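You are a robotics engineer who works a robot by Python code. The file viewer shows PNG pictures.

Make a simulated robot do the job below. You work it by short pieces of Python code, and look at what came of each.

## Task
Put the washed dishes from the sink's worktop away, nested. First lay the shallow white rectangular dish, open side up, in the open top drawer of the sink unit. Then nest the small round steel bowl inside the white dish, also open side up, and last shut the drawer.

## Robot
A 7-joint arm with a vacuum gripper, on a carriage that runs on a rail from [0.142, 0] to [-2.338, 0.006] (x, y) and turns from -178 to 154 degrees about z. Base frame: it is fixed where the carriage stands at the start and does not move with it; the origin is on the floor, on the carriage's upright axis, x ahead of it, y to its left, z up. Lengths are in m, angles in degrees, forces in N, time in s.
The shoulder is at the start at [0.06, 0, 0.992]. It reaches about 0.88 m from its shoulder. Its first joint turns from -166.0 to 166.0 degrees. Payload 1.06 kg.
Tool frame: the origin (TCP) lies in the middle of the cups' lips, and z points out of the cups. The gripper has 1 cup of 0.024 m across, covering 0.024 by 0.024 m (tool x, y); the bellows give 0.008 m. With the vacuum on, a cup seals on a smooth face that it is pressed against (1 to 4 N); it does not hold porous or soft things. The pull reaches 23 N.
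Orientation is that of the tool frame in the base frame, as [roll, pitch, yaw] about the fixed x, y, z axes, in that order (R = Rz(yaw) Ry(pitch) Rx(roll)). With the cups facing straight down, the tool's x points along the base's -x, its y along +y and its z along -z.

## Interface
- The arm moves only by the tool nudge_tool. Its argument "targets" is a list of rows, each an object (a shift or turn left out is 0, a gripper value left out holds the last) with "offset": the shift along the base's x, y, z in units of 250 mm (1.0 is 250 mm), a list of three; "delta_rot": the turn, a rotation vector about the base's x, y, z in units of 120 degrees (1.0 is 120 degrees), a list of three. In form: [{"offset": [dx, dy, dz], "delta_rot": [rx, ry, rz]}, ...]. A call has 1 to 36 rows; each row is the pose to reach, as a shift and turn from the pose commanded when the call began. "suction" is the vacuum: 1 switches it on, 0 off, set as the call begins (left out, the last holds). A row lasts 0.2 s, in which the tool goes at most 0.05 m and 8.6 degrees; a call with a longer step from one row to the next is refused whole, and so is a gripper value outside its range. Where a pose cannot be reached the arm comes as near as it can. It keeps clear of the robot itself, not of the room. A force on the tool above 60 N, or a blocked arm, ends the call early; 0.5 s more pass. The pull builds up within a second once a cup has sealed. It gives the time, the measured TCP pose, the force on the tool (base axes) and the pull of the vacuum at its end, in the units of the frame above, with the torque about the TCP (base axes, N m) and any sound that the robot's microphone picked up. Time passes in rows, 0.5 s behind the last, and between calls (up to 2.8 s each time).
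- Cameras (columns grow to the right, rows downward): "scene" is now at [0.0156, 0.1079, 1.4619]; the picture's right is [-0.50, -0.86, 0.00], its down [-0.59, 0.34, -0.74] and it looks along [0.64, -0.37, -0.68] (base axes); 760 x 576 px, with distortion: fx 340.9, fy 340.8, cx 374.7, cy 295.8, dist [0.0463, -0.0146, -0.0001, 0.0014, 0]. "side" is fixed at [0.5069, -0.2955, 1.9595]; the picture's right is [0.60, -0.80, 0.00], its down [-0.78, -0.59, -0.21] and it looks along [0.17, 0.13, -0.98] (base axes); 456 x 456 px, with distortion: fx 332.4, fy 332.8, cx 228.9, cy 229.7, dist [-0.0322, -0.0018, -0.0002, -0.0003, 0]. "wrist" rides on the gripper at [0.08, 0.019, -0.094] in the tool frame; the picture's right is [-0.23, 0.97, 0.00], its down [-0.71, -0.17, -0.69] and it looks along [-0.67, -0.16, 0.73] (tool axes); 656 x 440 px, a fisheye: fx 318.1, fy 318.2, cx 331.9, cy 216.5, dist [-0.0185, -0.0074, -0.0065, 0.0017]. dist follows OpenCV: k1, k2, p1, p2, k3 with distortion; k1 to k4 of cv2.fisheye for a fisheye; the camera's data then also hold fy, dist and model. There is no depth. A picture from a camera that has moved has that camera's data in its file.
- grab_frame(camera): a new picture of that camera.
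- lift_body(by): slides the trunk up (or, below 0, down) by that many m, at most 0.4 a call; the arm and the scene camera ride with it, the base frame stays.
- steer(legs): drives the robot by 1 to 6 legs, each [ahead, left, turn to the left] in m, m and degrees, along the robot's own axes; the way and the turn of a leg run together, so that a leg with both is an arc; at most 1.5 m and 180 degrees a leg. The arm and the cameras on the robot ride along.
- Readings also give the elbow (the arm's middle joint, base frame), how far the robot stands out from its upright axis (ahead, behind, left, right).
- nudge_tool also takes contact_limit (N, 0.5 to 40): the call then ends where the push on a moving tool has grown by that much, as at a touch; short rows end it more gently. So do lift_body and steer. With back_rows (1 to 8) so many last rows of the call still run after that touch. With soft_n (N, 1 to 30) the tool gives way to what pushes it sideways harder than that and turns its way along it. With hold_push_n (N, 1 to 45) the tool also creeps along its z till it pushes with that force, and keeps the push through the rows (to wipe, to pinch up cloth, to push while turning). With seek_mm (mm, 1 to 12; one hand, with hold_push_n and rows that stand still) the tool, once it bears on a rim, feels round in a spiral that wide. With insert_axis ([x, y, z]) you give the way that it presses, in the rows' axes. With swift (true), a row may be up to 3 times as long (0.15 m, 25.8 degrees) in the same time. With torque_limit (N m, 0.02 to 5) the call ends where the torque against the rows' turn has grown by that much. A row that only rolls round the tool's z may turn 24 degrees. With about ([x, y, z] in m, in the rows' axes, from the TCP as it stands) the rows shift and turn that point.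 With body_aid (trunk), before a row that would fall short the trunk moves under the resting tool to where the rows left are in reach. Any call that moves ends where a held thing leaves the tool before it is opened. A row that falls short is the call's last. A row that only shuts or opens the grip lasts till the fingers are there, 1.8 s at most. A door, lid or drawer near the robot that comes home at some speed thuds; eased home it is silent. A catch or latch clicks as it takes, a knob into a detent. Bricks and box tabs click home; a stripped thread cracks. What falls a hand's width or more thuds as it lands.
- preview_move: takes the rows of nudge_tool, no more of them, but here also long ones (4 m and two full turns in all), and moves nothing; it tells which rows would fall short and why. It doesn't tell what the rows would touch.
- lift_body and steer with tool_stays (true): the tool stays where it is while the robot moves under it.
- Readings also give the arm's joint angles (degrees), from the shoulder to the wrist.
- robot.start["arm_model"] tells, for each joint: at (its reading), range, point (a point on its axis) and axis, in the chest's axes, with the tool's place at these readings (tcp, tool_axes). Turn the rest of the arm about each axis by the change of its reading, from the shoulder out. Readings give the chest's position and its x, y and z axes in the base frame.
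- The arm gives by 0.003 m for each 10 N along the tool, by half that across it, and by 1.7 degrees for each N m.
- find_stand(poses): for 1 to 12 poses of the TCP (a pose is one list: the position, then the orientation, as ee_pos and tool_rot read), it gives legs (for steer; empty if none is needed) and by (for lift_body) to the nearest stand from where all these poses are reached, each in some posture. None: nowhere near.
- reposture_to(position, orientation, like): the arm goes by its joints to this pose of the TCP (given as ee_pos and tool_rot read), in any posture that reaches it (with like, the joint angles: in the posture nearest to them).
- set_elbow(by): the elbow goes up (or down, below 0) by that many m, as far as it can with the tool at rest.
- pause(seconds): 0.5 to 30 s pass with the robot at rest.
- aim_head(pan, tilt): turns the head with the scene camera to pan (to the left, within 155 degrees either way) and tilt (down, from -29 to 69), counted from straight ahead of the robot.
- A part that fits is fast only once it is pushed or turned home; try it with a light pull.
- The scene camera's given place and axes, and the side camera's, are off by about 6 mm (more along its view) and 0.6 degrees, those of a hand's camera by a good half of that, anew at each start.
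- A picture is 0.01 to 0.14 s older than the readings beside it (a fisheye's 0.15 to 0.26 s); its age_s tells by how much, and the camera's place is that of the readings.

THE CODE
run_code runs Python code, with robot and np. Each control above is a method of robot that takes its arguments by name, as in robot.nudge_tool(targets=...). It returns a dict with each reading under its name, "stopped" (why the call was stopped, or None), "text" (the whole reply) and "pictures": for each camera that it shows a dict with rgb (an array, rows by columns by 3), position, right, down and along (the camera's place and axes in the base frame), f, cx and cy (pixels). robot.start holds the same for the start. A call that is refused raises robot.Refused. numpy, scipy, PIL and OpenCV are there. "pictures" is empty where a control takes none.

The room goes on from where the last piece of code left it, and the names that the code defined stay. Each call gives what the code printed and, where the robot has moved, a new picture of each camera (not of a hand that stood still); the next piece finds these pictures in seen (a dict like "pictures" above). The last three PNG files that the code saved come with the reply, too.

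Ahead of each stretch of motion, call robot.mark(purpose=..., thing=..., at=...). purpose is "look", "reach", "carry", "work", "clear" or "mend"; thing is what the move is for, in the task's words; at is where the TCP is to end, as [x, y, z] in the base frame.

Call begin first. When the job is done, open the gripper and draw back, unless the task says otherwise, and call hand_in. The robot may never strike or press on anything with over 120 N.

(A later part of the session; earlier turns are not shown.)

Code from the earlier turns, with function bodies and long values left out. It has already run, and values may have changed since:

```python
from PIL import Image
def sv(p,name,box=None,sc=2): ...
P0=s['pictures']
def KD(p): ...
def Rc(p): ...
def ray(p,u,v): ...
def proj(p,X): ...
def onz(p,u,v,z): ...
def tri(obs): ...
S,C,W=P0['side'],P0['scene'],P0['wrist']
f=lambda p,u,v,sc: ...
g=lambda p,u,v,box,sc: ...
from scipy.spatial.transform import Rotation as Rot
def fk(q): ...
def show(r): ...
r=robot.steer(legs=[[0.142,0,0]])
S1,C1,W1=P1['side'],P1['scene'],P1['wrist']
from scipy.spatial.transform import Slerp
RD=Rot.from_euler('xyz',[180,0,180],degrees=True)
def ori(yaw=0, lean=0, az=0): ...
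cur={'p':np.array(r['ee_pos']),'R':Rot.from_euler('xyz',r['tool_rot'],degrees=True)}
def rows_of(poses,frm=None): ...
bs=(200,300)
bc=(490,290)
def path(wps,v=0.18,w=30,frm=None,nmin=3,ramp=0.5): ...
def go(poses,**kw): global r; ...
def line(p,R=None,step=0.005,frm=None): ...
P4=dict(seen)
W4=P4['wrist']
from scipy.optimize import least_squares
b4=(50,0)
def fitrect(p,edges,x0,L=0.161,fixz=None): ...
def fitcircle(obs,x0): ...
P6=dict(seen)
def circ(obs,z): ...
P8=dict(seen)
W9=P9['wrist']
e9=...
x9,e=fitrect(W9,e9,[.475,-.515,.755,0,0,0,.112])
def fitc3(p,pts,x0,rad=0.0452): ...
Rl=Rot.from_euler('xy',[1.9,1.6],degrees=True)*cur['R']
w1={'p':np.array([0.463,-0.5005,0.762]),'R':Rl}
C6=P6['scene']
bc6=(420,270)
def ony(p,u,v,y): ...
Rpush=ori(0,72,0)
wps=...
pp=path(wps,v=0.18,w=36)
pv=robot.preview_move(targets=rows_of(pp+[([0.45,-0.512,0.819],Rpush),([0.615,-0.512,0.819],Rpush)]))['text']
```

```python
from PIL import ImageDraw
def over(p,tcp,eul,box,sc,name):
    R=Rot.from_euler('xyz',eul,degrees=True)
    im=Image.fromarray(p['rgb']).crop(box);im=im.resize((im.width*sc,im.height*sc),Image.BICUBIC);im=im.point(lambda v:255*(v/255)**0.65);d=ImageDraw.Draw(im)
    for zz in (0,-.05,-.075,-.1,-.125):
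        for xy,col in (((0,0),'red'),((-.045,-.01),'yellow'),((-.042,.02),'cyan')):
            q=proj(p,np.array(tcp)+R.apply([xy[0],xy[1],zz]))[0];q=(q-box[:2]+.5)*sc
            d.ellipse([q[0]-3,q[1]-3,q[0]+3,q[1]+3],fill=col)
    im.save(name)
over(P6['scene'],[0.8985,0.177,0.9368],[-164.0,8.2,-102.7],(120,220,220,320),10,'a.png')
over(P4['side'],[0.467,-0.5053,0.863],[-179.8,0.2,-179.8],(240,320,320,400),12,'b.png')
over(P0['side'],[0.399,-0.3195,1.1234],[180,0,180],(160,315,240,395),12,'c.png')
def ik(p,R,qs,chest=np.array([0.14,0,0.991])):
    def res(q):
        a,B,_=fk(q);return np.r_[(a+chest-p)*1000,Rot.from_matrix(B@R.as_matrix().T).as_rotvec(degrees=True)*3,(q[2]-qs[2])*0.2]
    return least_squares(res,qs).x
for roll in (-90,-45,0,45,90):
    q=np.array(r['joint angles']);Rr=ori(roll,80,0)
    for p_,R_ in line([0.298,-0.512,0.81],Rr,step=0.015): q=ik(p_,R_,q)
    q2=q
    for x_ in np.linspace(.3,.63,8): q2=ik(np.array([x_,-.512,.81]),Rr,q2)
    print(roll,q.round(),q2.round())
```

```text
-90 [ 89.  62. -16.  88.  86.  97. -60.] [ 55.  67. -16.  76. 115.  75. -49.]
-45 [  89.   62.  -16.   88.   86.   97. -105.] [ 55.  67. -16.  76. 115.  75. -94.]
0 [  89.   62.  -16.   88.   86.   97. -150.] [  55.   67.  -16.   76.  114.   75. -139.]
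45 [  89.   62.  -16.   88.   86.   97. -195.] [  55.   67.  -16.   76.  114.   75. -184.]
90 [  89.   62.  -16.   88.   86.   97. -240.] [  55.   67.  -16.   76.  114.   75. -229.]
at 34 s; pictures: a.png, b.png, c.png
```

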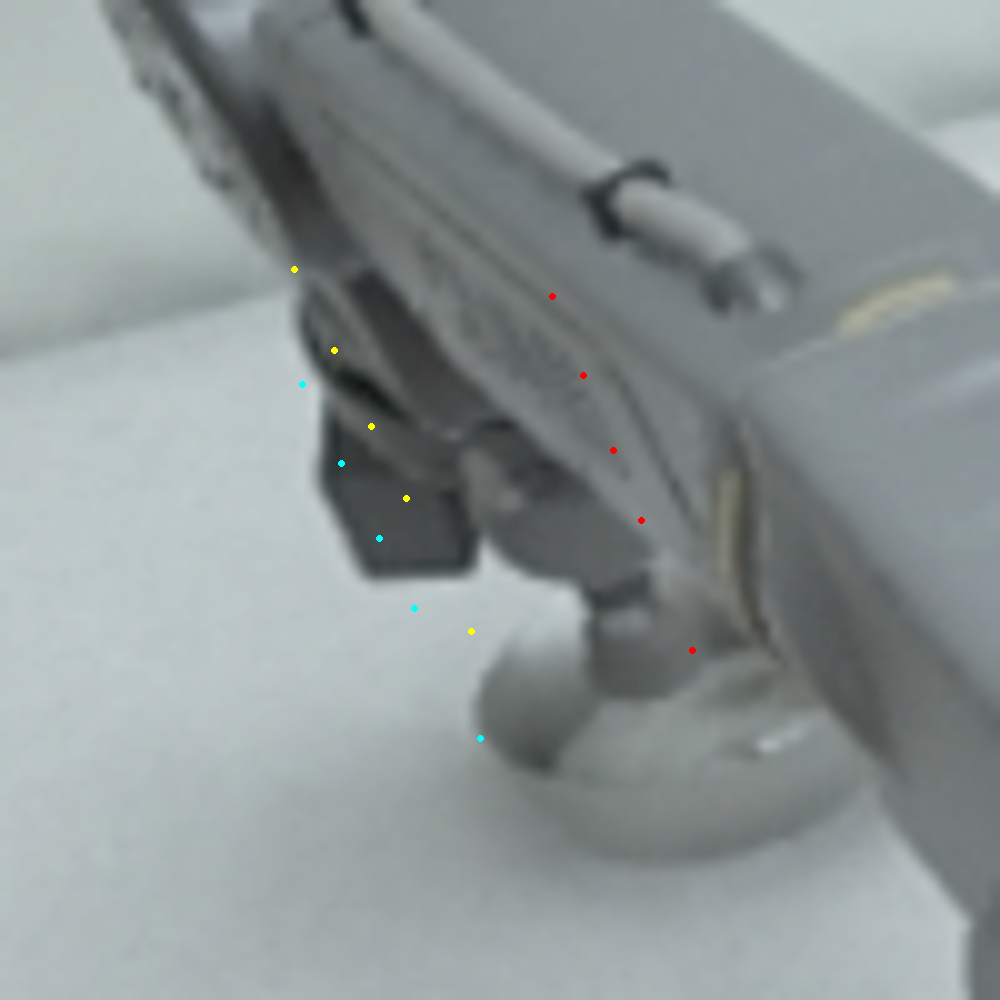

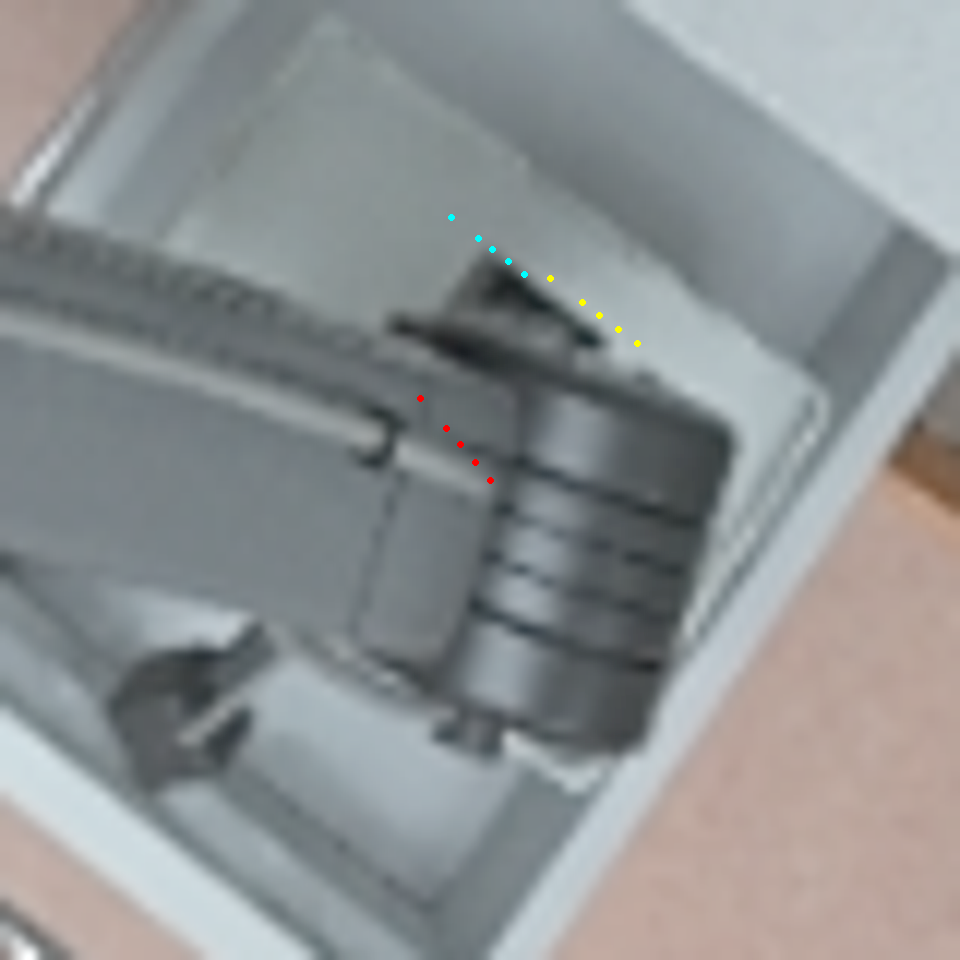

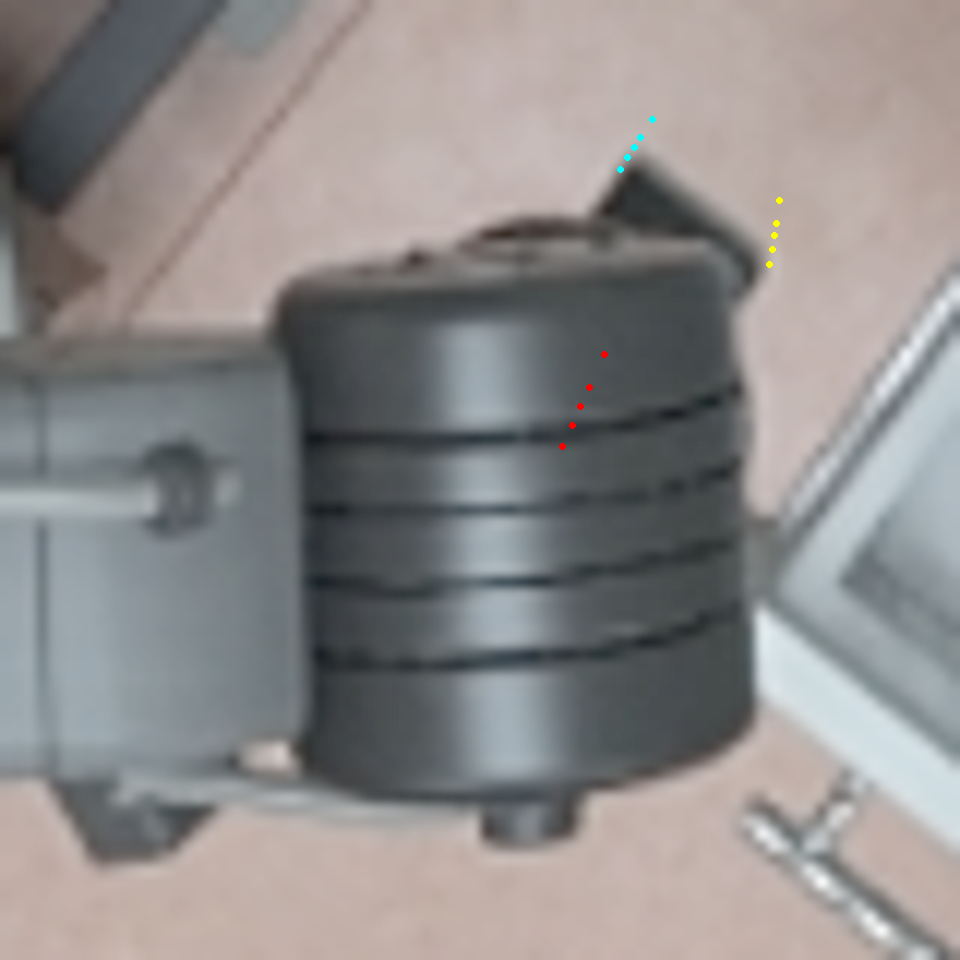

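```python
e0=np.array(robot.start['ee_pos'])
for u_,v_ in [(610,550),(572,556),(548,597),(522,625),(490,640),(472,680),(482,755)]:
    o,d=ray(*f(W,u_,v_,2));X=o+d*(e0[0]-o[0])/d[0];print(RD.inv().apply(X-e0))
print('handle',tri([g(S1,178,660,bs,8),g(C1,598,950,bc,8)]),tri([g(S1,480,906,bs,8),g(C1,965,702,bc,8),g(W,216,127,(80,0),4)]))
Rpush=ori(-90,82,0)
sl=Slerp([0,1],Rot.concatenate([cur['R'],Rpush]))
wps=[([0.463,-0.500,0.80],sl(0.0)),([0.448,-0.50,0.875],sl(.14)),([0.37,-0.505,0.90],sl(.48)),([0.30,-0.51,0.873],sl(.8)),([0.298,-0.512,0.816],Rpush)]
pp=path(wps,v=0.18,w=40)
for p,R in pp: print(p,p+R.apply([0.08,0.019,-0.094]),p+R.apply([-.044,0,-0.06]))
pv=robot.preview_move(targets=rows_of(pp+[([0.45,-0.512,0.816],Rpush),([0.64,-0.512,0.816],Rpush)]))['text'];print(len(pp),pv)
```

```text
[-0.     -0.0088 -0.0323]
[-0.     -0.0154 -0.0326]
[-0.     -0.0187 -0.0402]
[-0.     -0.0226 -0.0451]
[-0.     -0.028  -0.0474]
[-0.     -0.03   -0.0545]
[-0.     -0.0263 -0.067 ]
handle (array([ 0.2824, -0.4354,  0.7806]), [0.0004, 0.0004]) (array([ 0.2821, -0.5915,  0.7828]), [0.0007, 0.0009, 0.0015])
[ 0.464  -0.5008  0.7566] [ 0.3802 -0.4715  0.8444] [ 0.5054 -0.4947  0.8181]
[ 0.4637 -0.5003  0.7768] [ 0.3799 -0.471   0.8647] [ 0.5051 -0.4941  0.8384]
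[ 0.4623 -0.5     0.8106] [ 0.3783 -0.4707  0.8982] [ 0.5034 -0.4944  0.8724]
[ 0.4577 -0.5     0.8441] [ 0.3706 -0.4708  0.9287] [ 0.4955 -0.5002  0.9082]
[ 0.451  -0.5     0.8696] [ 0.3601 -0.4703  0.9498] [ 0.4837 -0.5079  0.9359]
[ 0.4416 -0.5001  0.8805] [ 0.3472 -0.4694  0.9562] [ 0.4685 -0.5155  0.9482]
[ 0.4285 -0.5008  0.8879] [ 0.331  -0.4684  0.9589] [ 0.4489 -0.5232  0.9558]
[ 0.413  -0.5018  0.8935] [ 0.313  -0.4672  0.9598] [ 0.4264 -0.5307  0.9608]
[ 0.3965 -0.5031  0.8974] [ 0.2945 -0.4657  0.959 ] [ 0.4026 -0.5378  0.9629]
[ 0.3803 -0.5043  0.8996] [ 0.2769 -0.4636  0.9566] [ 0.3788 -0.5441  0.9624]
[ 0.3652 -0.5053  0.8999] [ 0.261  -0.461   0.9524] [ 0.356  -0.5495  0.959 ]
[ 0.348  -0.5064  0.8976] [ 0.2436 -0.4579  0.946 ] [ 0.331  -0.5539  0.9522]
[ 0.3299 -0.5074  0.893 ] [ 0.2259 -0.4546  0.9376] [ 0.3053 -0.5574  0.9423]
[ 0.3139 -0.5085  0.8865] [ 0.2109 -0.4511  0.9277] [ 0.282  -0.5599  0.9299]
[ 0.303  -0.5094  0.8788] [ 0.2016 -0.4473  0.917 ] [ 0.2642 -0.5612  0.9155]
[ 0.2996 -0.5102  0.8697] [ 0.2004 -0.4433  0.9055] [ 0.2545 -0.5614  0.8994]
[ 0.2987 -0.5109  0.8547] [ 0.2022 -0.4392  0.8885] [ 0.2478 -0.5604  0.8769]
[ 0.2982 -0.5116  0.8343] [ 0.2048 -0.4352  0.8668] [ 0.2422 -0.5584  0.8488]
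[ 0.298  -0.5119  0.8206] [ 0.2068 -0.4328  0.8526] [ 0.2394 -0.5567  0.8305]
[ 0.298 -0.512  0.816] [ 0.2076 -0.432   0.8479] [ 0.2386 -0.556   0.8244]
20 every row is in reach
at 34 s; pictures: scene, wrist, side
```

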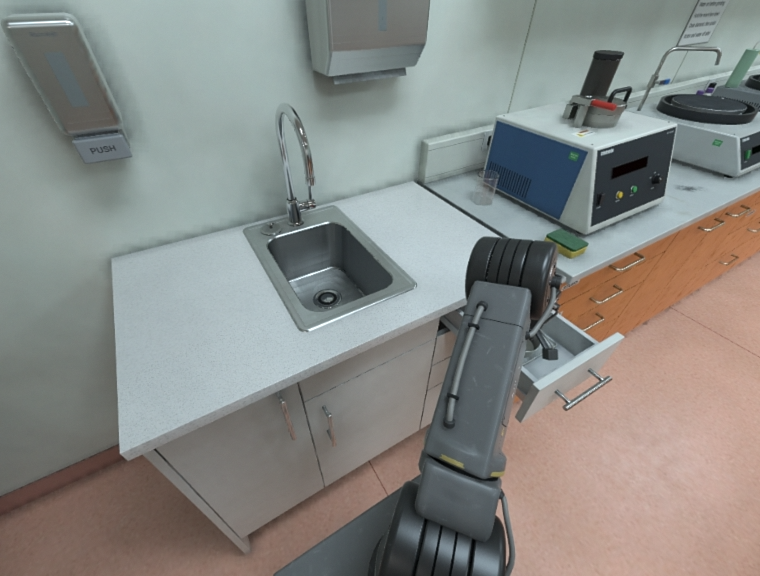

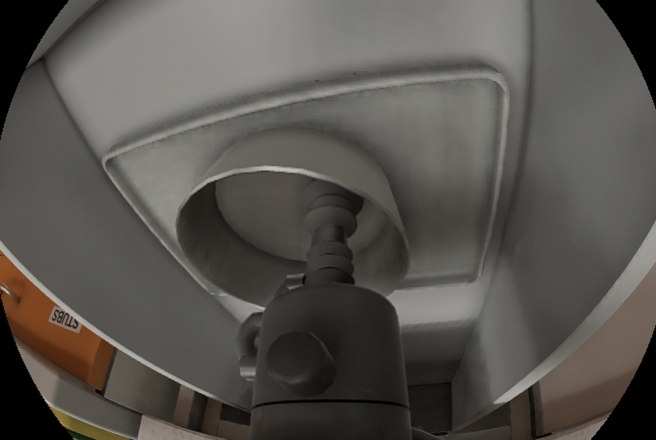

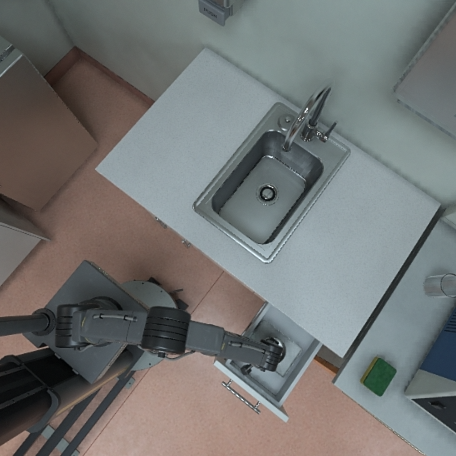

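```python
wps=[([0.463,-0.500,0.80],sl(0.0)),([0.448,-0.50,0.875],sl(.14)),([0.37,-0.505,0.90],sl(.48)),([0.299,-0.51,0.876],sl(.8)),([0.299,-0.512,0.818],Rpush)]
pp=path(wps,v=0.18,w=40)
robot.mark(purpose='clear',thing='small round steel bowl',at=[float(x) for x in cur['p']])
go([(cur['p'],cur['R'])],suction=0)
if r['pull']<2:
    robot.mark(purpose='reach',thing='top drawer of the sink unit',at=[0.32,-0.512,0.816])
    go(pp)
```

```text
t: 34.7
ee_pos: [0.4639, -0.501, 0.7502]
tool_rot: [-173.9, 2.5, 179.7]
force: [-0.5, -0.4, 0.8]
mean force: [0.02, 0.25, 0.53]
ft_torque: [0.0, 0.0, -0.01]
pull: 0.1
joint angles: [50.9, 51.4, -15.9, 86.7, 19.1, 37.8, -74.5]
elbow: [0.3702, -0.2229, 1.1697]
joints allow a turn about the tool's z of: [270.0, -150.0]
trunk travel left (down, up): [-0.399, 0.191]
robot x, y, heading: [0.1387, -0.0028, -0.1]
stands out: [0.365, 2.688, 0.219, 0.535]
chest position: [0.1401, 0.0003, 0.9906]
chest axes: [[1.0, 0.0, 0.0], [0.0, 1.0, -0.0001], [0.0, 0.0001, 1.0]]
head pan, tilt: [-30.2, 42.7]
t: 39.2
ee_pos: [0.2987, -0.5114, 0.8183]
tool_rot: [98.0, 0.0, 89.8]
force: [-0.2, -0.3, -0.6]
ft_torque: [0.02, 0.01, 0.0]
pull: 0.0
joint angles: [99.6, 60.6, -1.6, 87.9, 77.9, 89.6, -59.4]
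elbow: [0.1475, -0.3054, 1.12]
joints allow a turn about the tool's z of: [230.0, -110.0]
trunk travel left (down, up): [-0.399, 0.191]
robot x, y, heading: [0.1387, -0.0028, -0.1]
stands out: [0.219, 2.688, 0.219, 0.563]
chest position: [0.1401, 0.0003, 0.9906]
chest axes: [[1.0, 0.0, 0.0], [0.0, 1.0, 0.0], [0.0, 0.0, 1.0]]
head pan, tilt: [-30.2, 42.7]
at 39 s; pictures: scene, wrist, side
```

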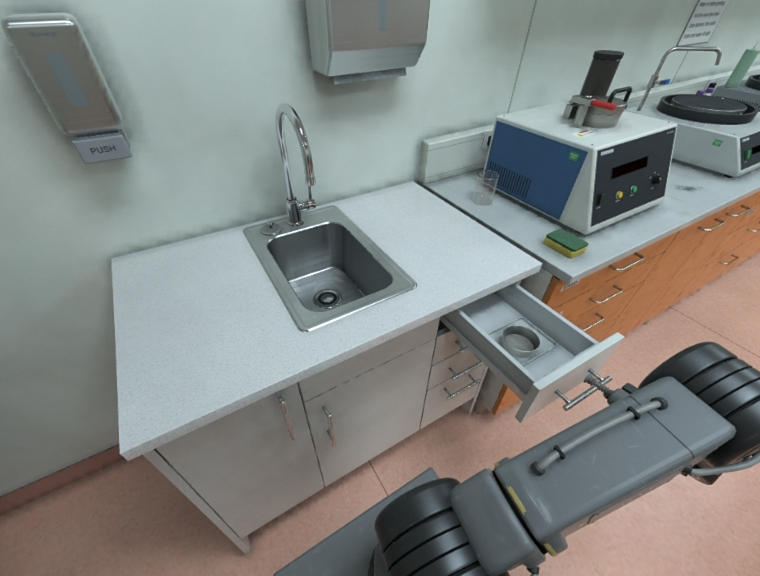

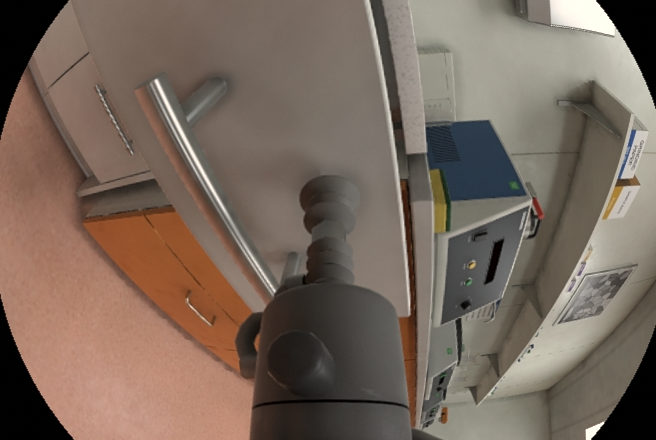

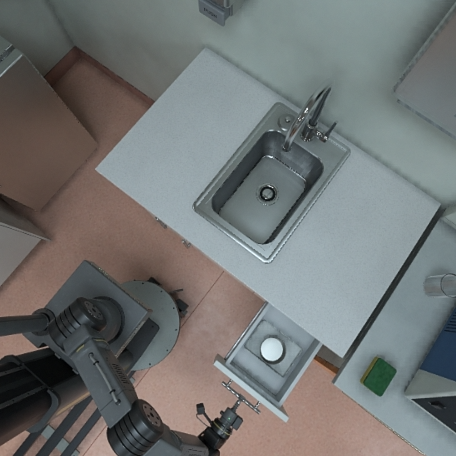

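```python
P11=dict(seen);W11=P11['wrist']
sv(P11['side'],'a.png',(190,300,340,450),7)
sv(P11['scene'],'b.png',(420,270,640,430),6)
def onx(p,u,v,x):
    o,d=ray(p,u,v);return o+d*(x-o[0])/d[0]
print('front top',onx(W11,369,10,.3215),onx(W11,396,170,.3215),onx(W11,407,300,.3215))
print('handle',onx(W11,150,85,.282),onx(W11,200,180,.282),onx(W11,265,278,.282))
print('worktop under',onx(W11,384,10,.579),onx(W11,404,150,.579),'top',onx(W11,409,10,.579),onx(W11,426,150,.579))
```

```text
front top [ 0.3215 -0.4462  0.8456] [ 0.3215 -0.5146  0.845 ] [ 0.3215 -0.6238  0.8431]
handle [ 0.282  -0.4435  0.7843] [ 0.282  -0.4801  0.7843] [ 0.282  -0.536   0.7859]
worktop under [ 0.579  -0.4804  0.8479] [ 0.579  -0.6717  0.8444] top [ 0.579  -0.4838  0.8754] [ 0.579  -0.6748  0.8747]
at 39 s; pictures: a.png, b.png
```

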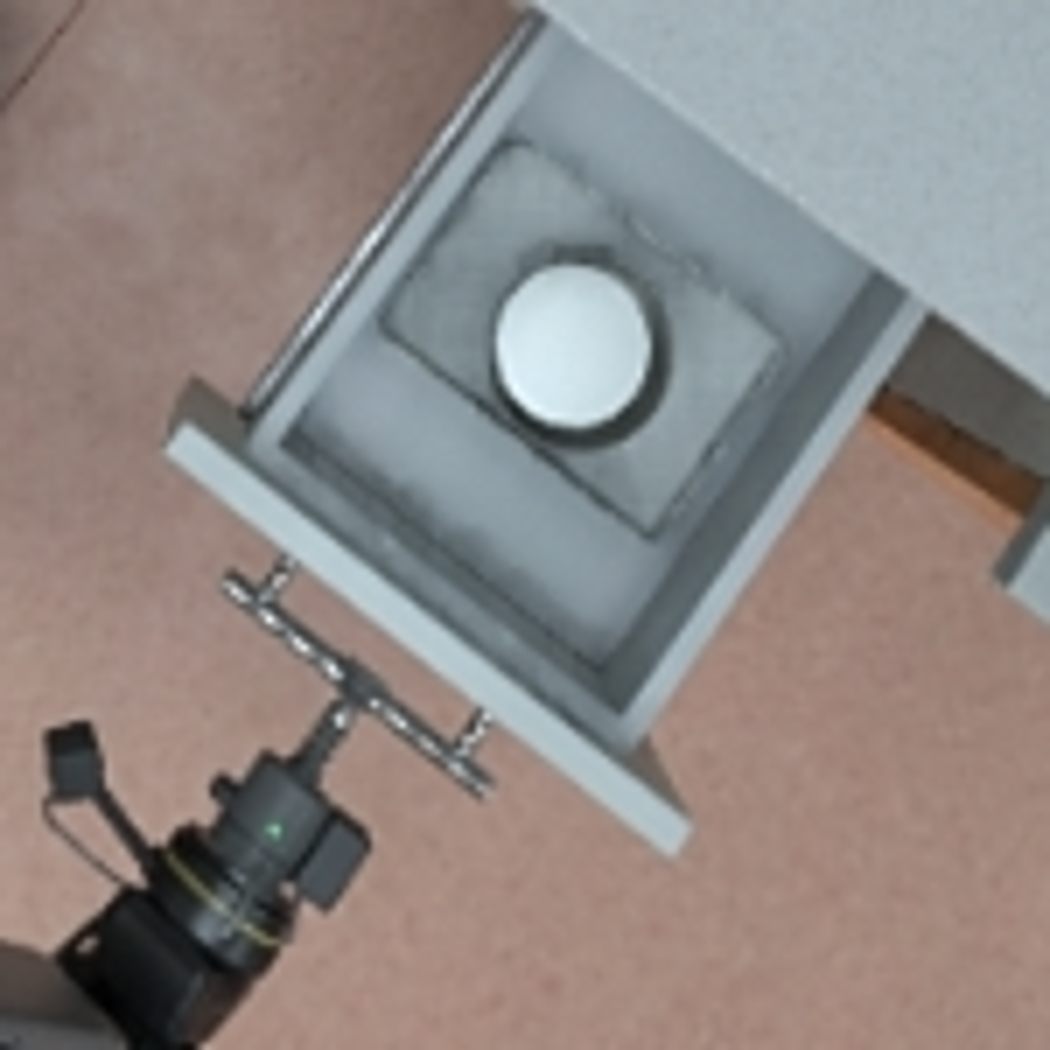

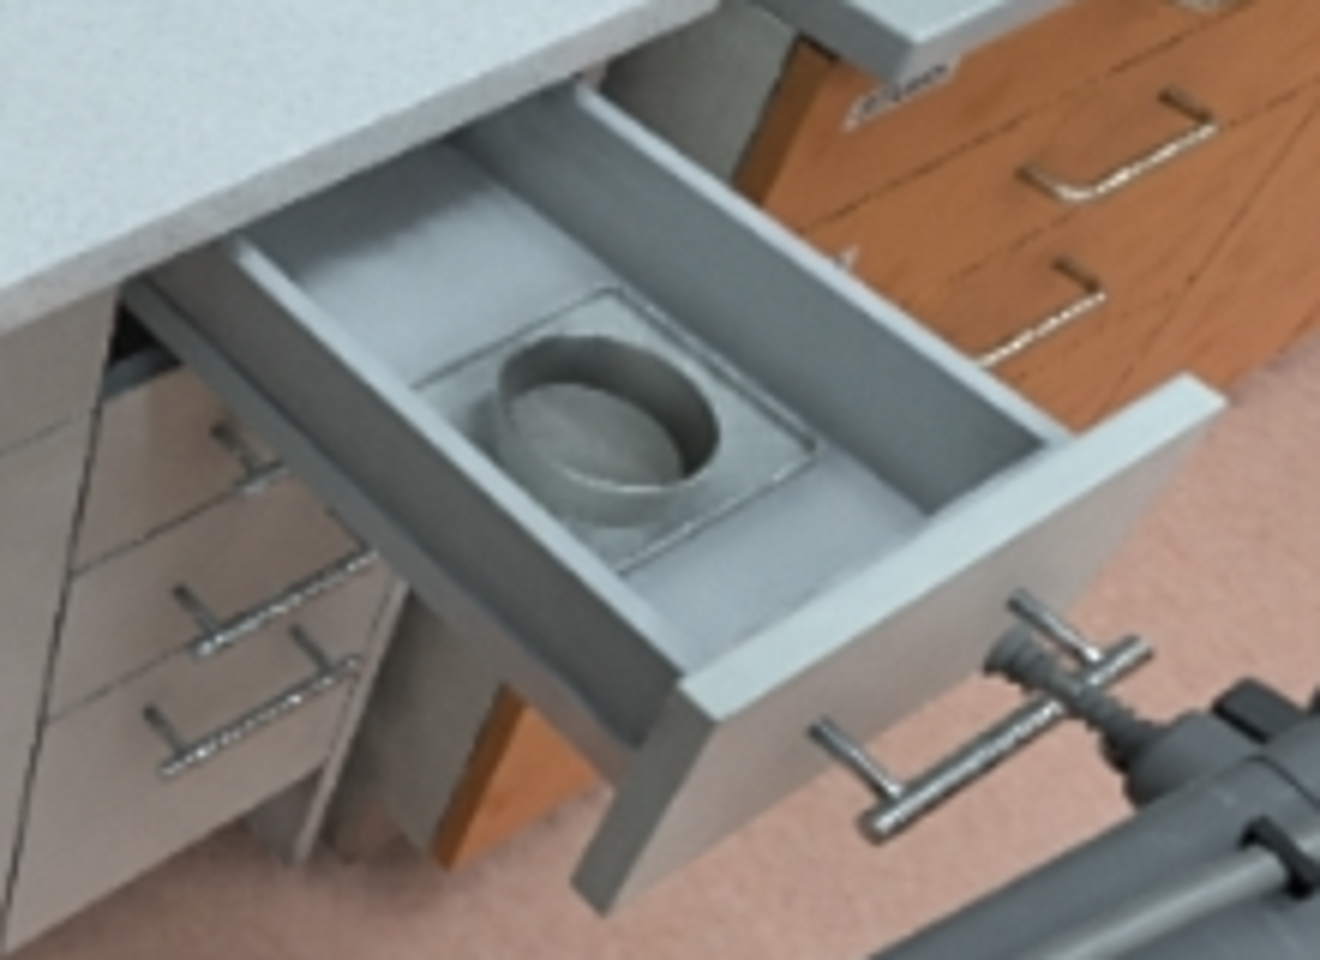

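```python
st=[.005,.008,.008,.008,.011,.015]+[.02]*10+[.017,.013,.009,.005]
xs=0.299+np.cumsum(st);print(xs[-1])
pp=[(np.array([x,-0.512,max(0.8155,0.818-0.0012*(i+1))]),Rpush) for i,x in enumerate(xs)]
pv=robot.preview_move(targets=rows_of(pp))['text'];print(pv)
robot.mark(purpose='work',thing='top drawer of the sink unit',at=[0.63,-0.512,0.8155])
go(pp)
```

```text
0.598
every row is in reach
t: 43.6
ee_pos: [0.5954, -0.5112, 0.8147]
tool_rot: [98.1, 0.0, 89.8]
force: [-4.0, -1.3, 0.8]
ft_torque: [0.01, -0.01, 0.04]
pull: 0.1
joint angles: [75.8, 64.9, 10.6, 79.7, 95.7, 64.8, -55.9]
elbow: [0.2815, -0.3026, 1.0975]
joints allow a turn about the tool's z of: [220.0, -120.0]
trunk travel left (down, up): [-0.399, 0.191]
robot x, y, heading: [0.1387, -0.0028, -0.1]
stands out: [0.452, 2.688, 0.219, 0.564]
chest position: [0.1399, 0.0002, 0.9905]
chest axes: [[1.0, 0.0, 0.0002], [0.0, 1.0, 0.0001], [-0.0002, -0.0001, 1.0]]
head pan, tilt: [-30.2, 42.7]
at 44 s; pictures: scene, wrist, side
```

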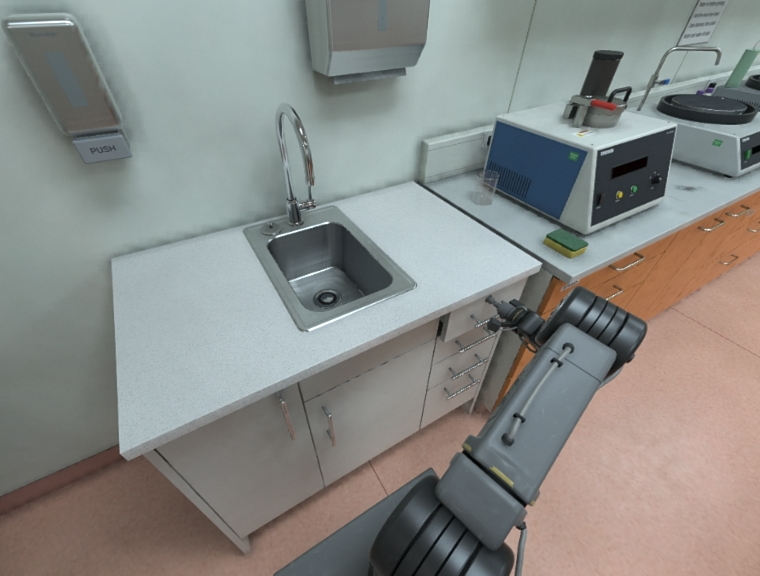

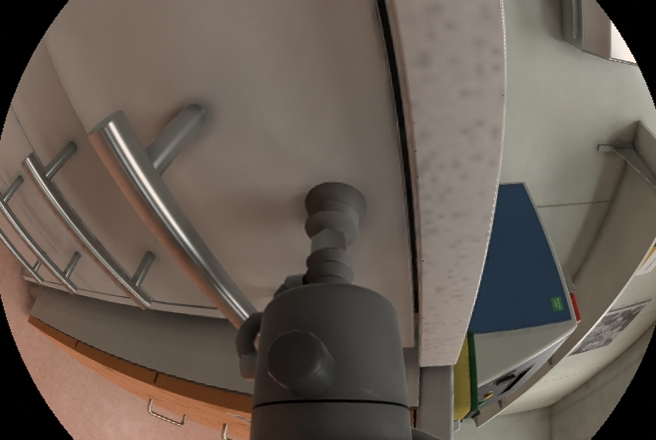

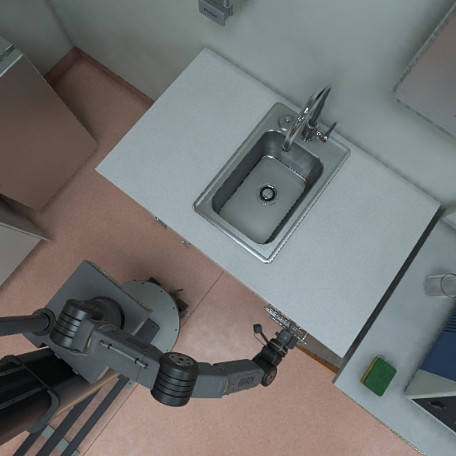

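```python
go(line([0.648,-0.512,0.8155],step=0.004),contact_limit=7)
```

```text
t: 46.2
ee_pos: [0.6269, -0.5113, 0.8141]
tool_rot: [98.0, 0.1, 89.8]
force: [-5.4, 0.5, -2.2]
ft_torque: [-0.03, -0.1, 0.0]
pull: 0.0
joint angles: [73.2, 66.7, 11.6, 76.1, 96.6, 62.3, -54.7]
elbow: [0.2986, -0.3018, 1.0889]
joints allow a turn about the tool's z of: [220.0, -120.0]
trunk travel left (down, up): [-0.399, 0.191]
robot x, y, heading: [0.1388, -0.0028, -0.1]
stands out: [0.482, 2.688, 0.219, 0.565]
chest position: [0.1399, 0.0002, 0.9905]
chest axes: [[1.0, 0.0, 0.0003], [0.0, 1.0, 0.0001], [-0.0003, -0.0001, 1.0]]
head pan, tilt: [-30.2, 42.7]
heard: click
stopped in row 10: the force on the tool changed by as much as was asked; the commanded pose now lies on the row's line, as far along as the tool got
at 46 s; pictures: scene, wrist, side
```

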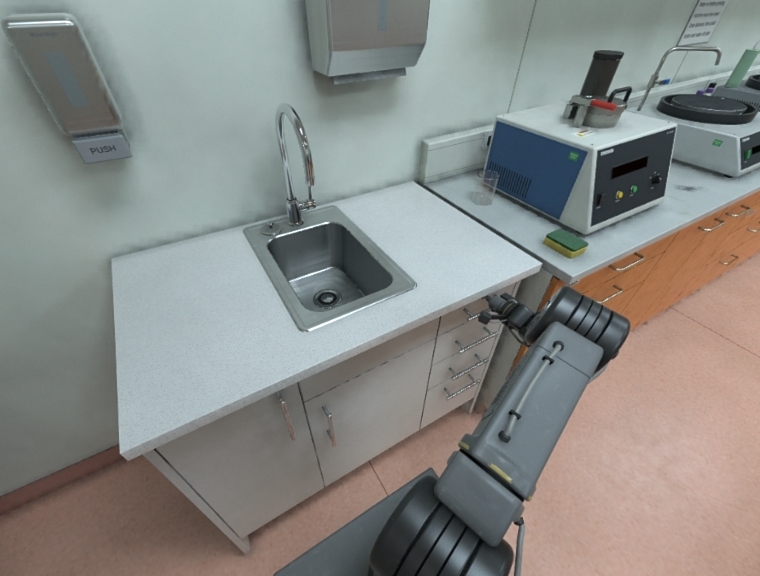

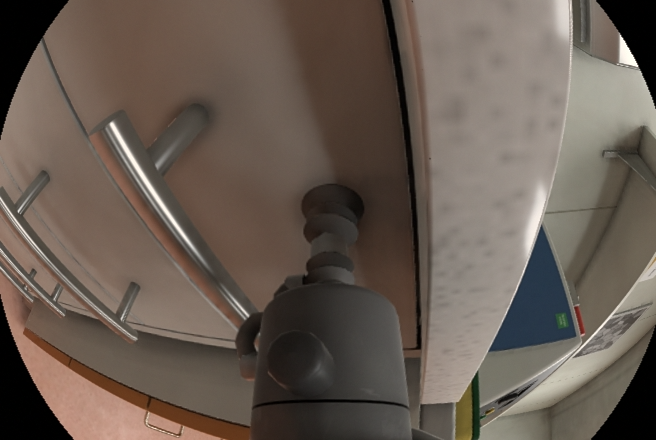

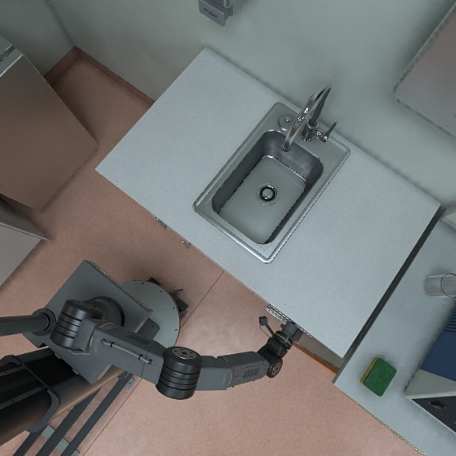

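```python
P12=dict(seen)
sv(P12['scene'],'a.png',(400,270,550,430),7)
sv(P12['wrist'],'b.png',(0,0,460,400),3)
```

```text
at 46 s; pictures: a.png, b.png
```

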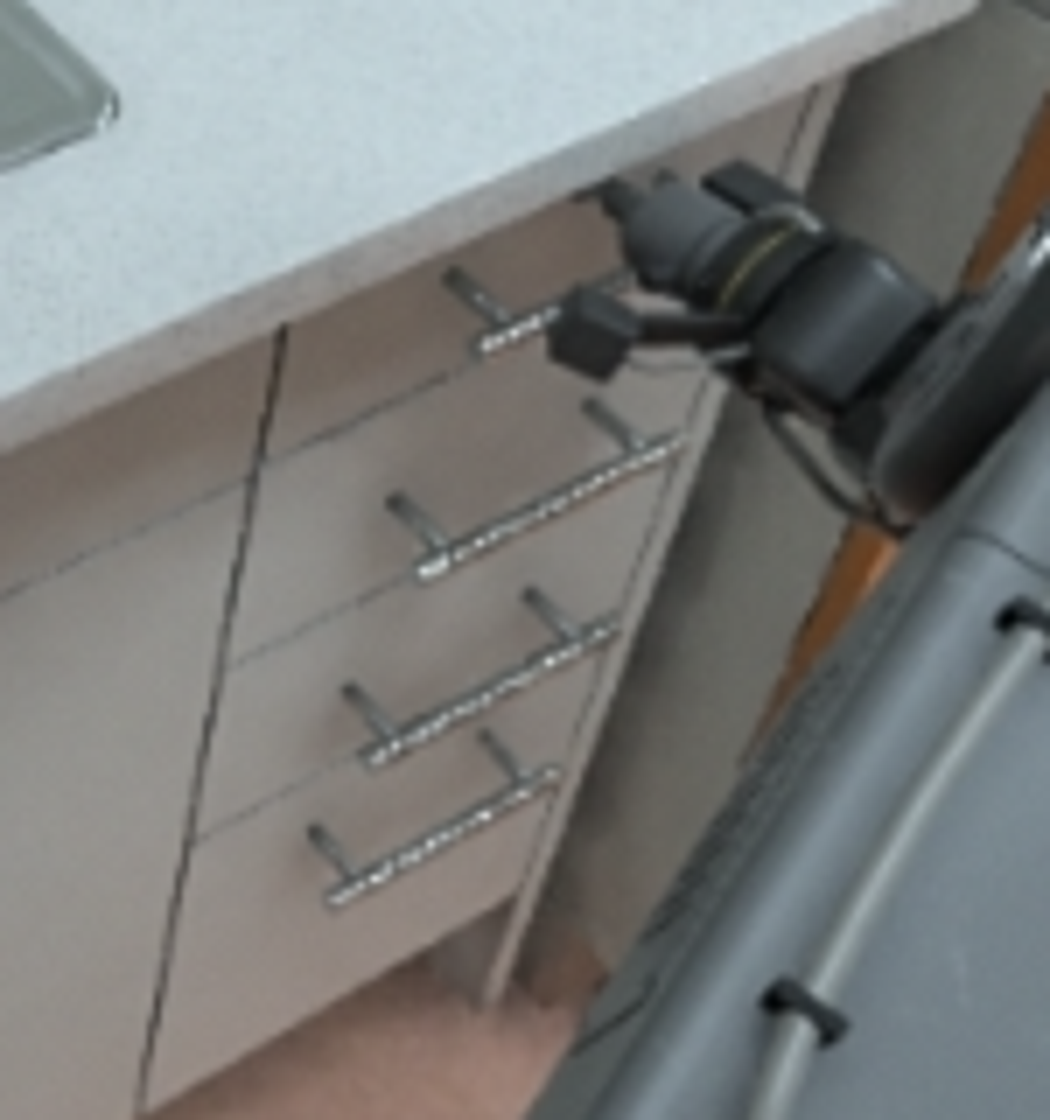

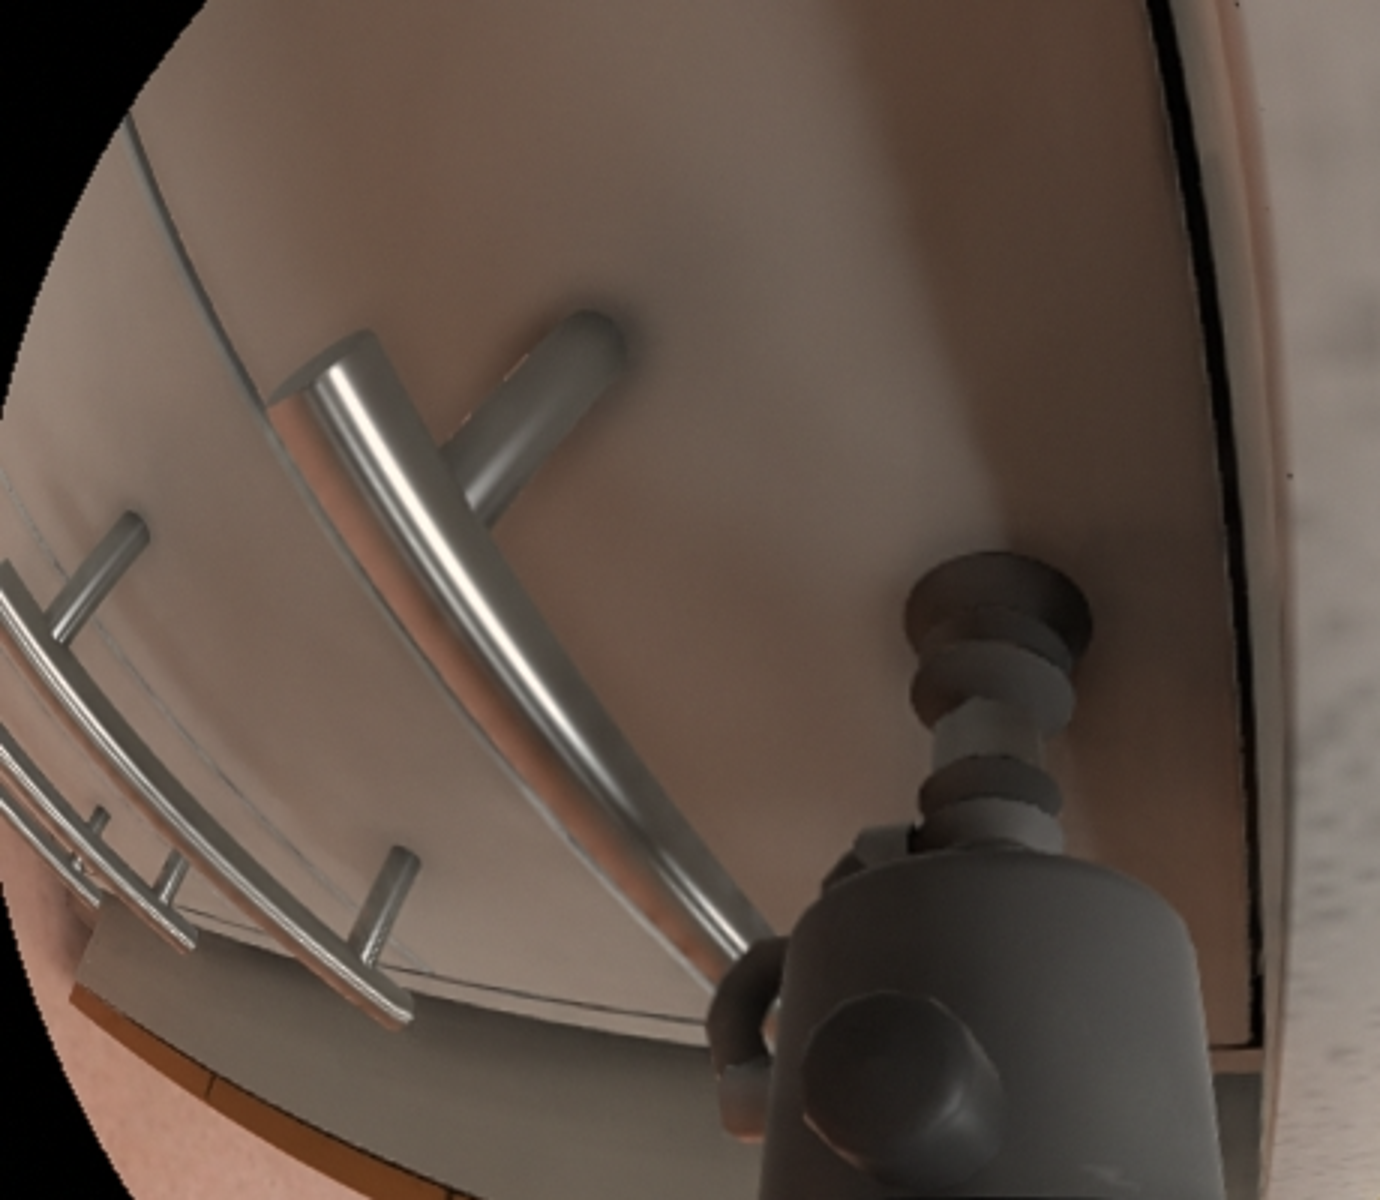

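```python
robot.mark(purpose='clear',thing='top drawer of the sink unit',at=[0.46,-0.511,0.84])
go(path([([0.46,-0.511,0.84],cur['R'])],v=0.15),suction=0)
p=robot.grab_frame(camera='scene')['pictures']['scene']
sv(p,'a.png',(400,270,550,430),7)
```

```text
t: 48.4
ee_pos: [0.4619, -0.51, 0.8409]
tool_rot: [98.0, 0.2, 89.9]
force: [-0.1, -1.1, -0.9]
ft_torque: [-0.06, 0.0, -0.01]
pull: 0.1
joint angles: [87.1, 56.9, 5.9, 90.8, 88.3, 75.7, -57.4]
elbow: [0.2193, -0.2998, 1.1419]
joints allow a turn about the tool's z of: [230.0, -110.0]
trunk travel left (down, up): [-0.399, 0.191]
robot x, y, heading: [0.1387, -0.0028, -0.1]
stands out: [0.323, 2.688, 0.219, 0.564]
chest position: [0.1402, 0.0002, 0.9905]
chest axes: [[1.0, 0.0, -0.0001], [0.0, 1.0, 0.0001], [0.0001, -0.0001, 1.0]]
head pan, tilt: [-30.2, 42.7]
at 48 s; pictures: scene, wrist, side, a.png
```

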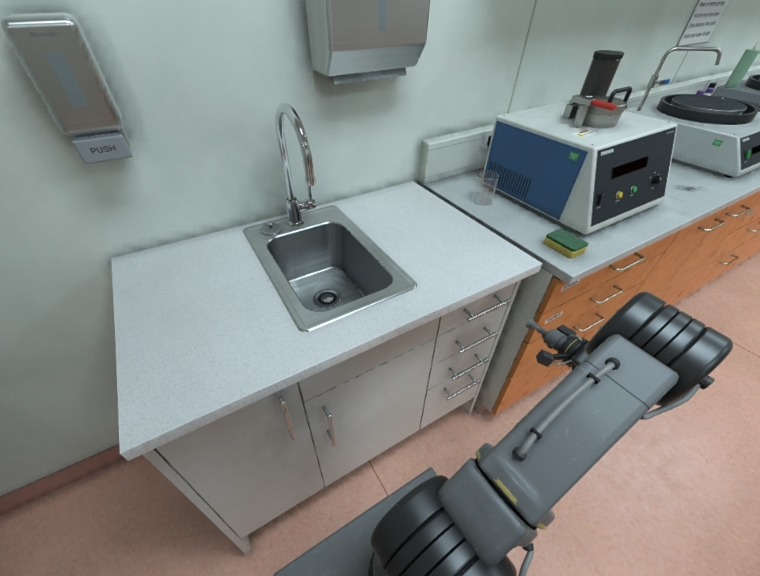

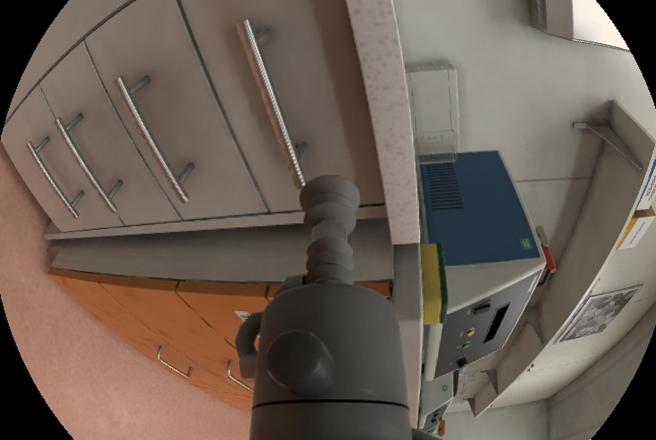

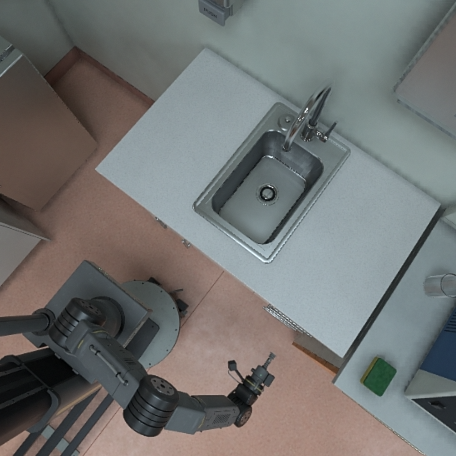

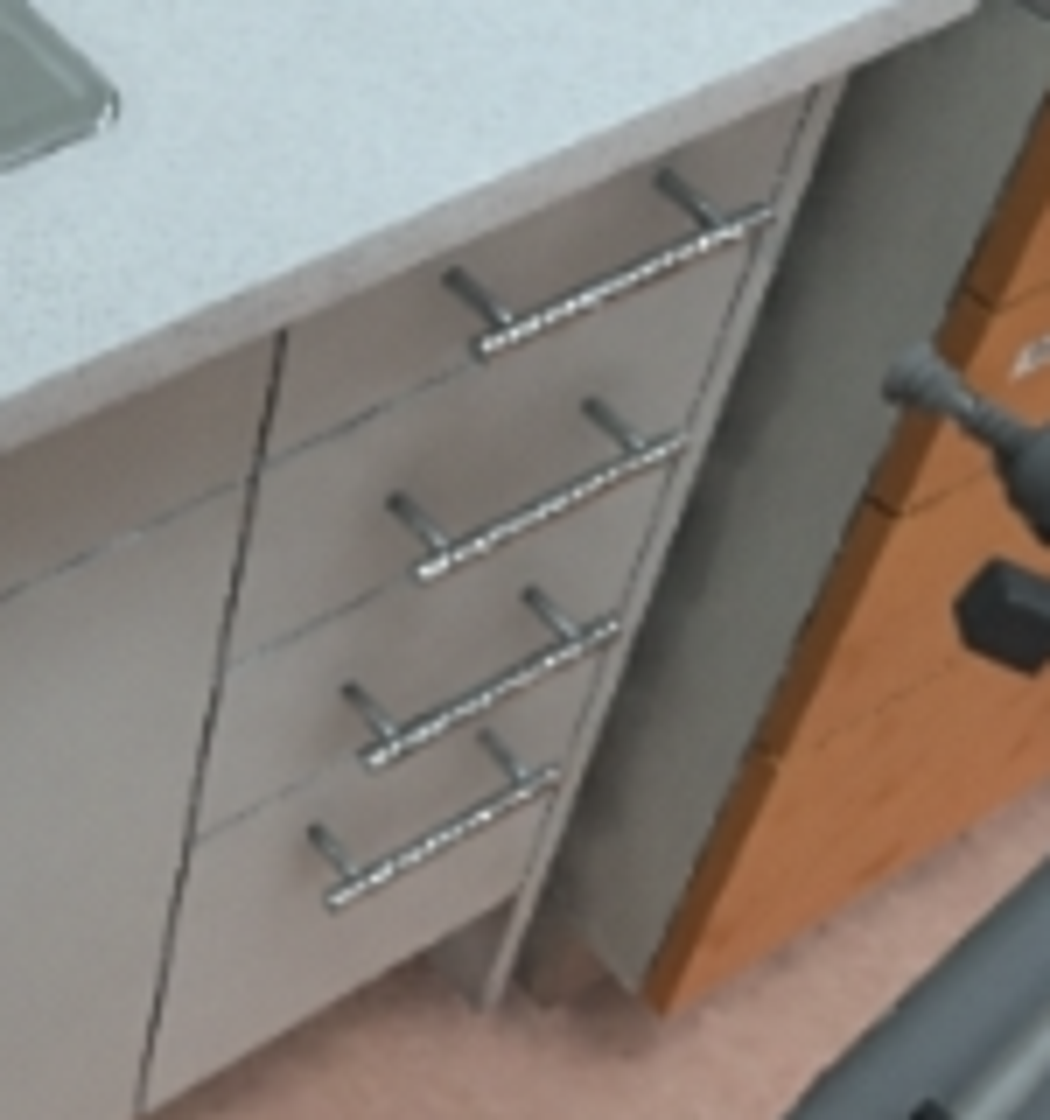

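Request:
hand_in()

```text
Handed in.
```

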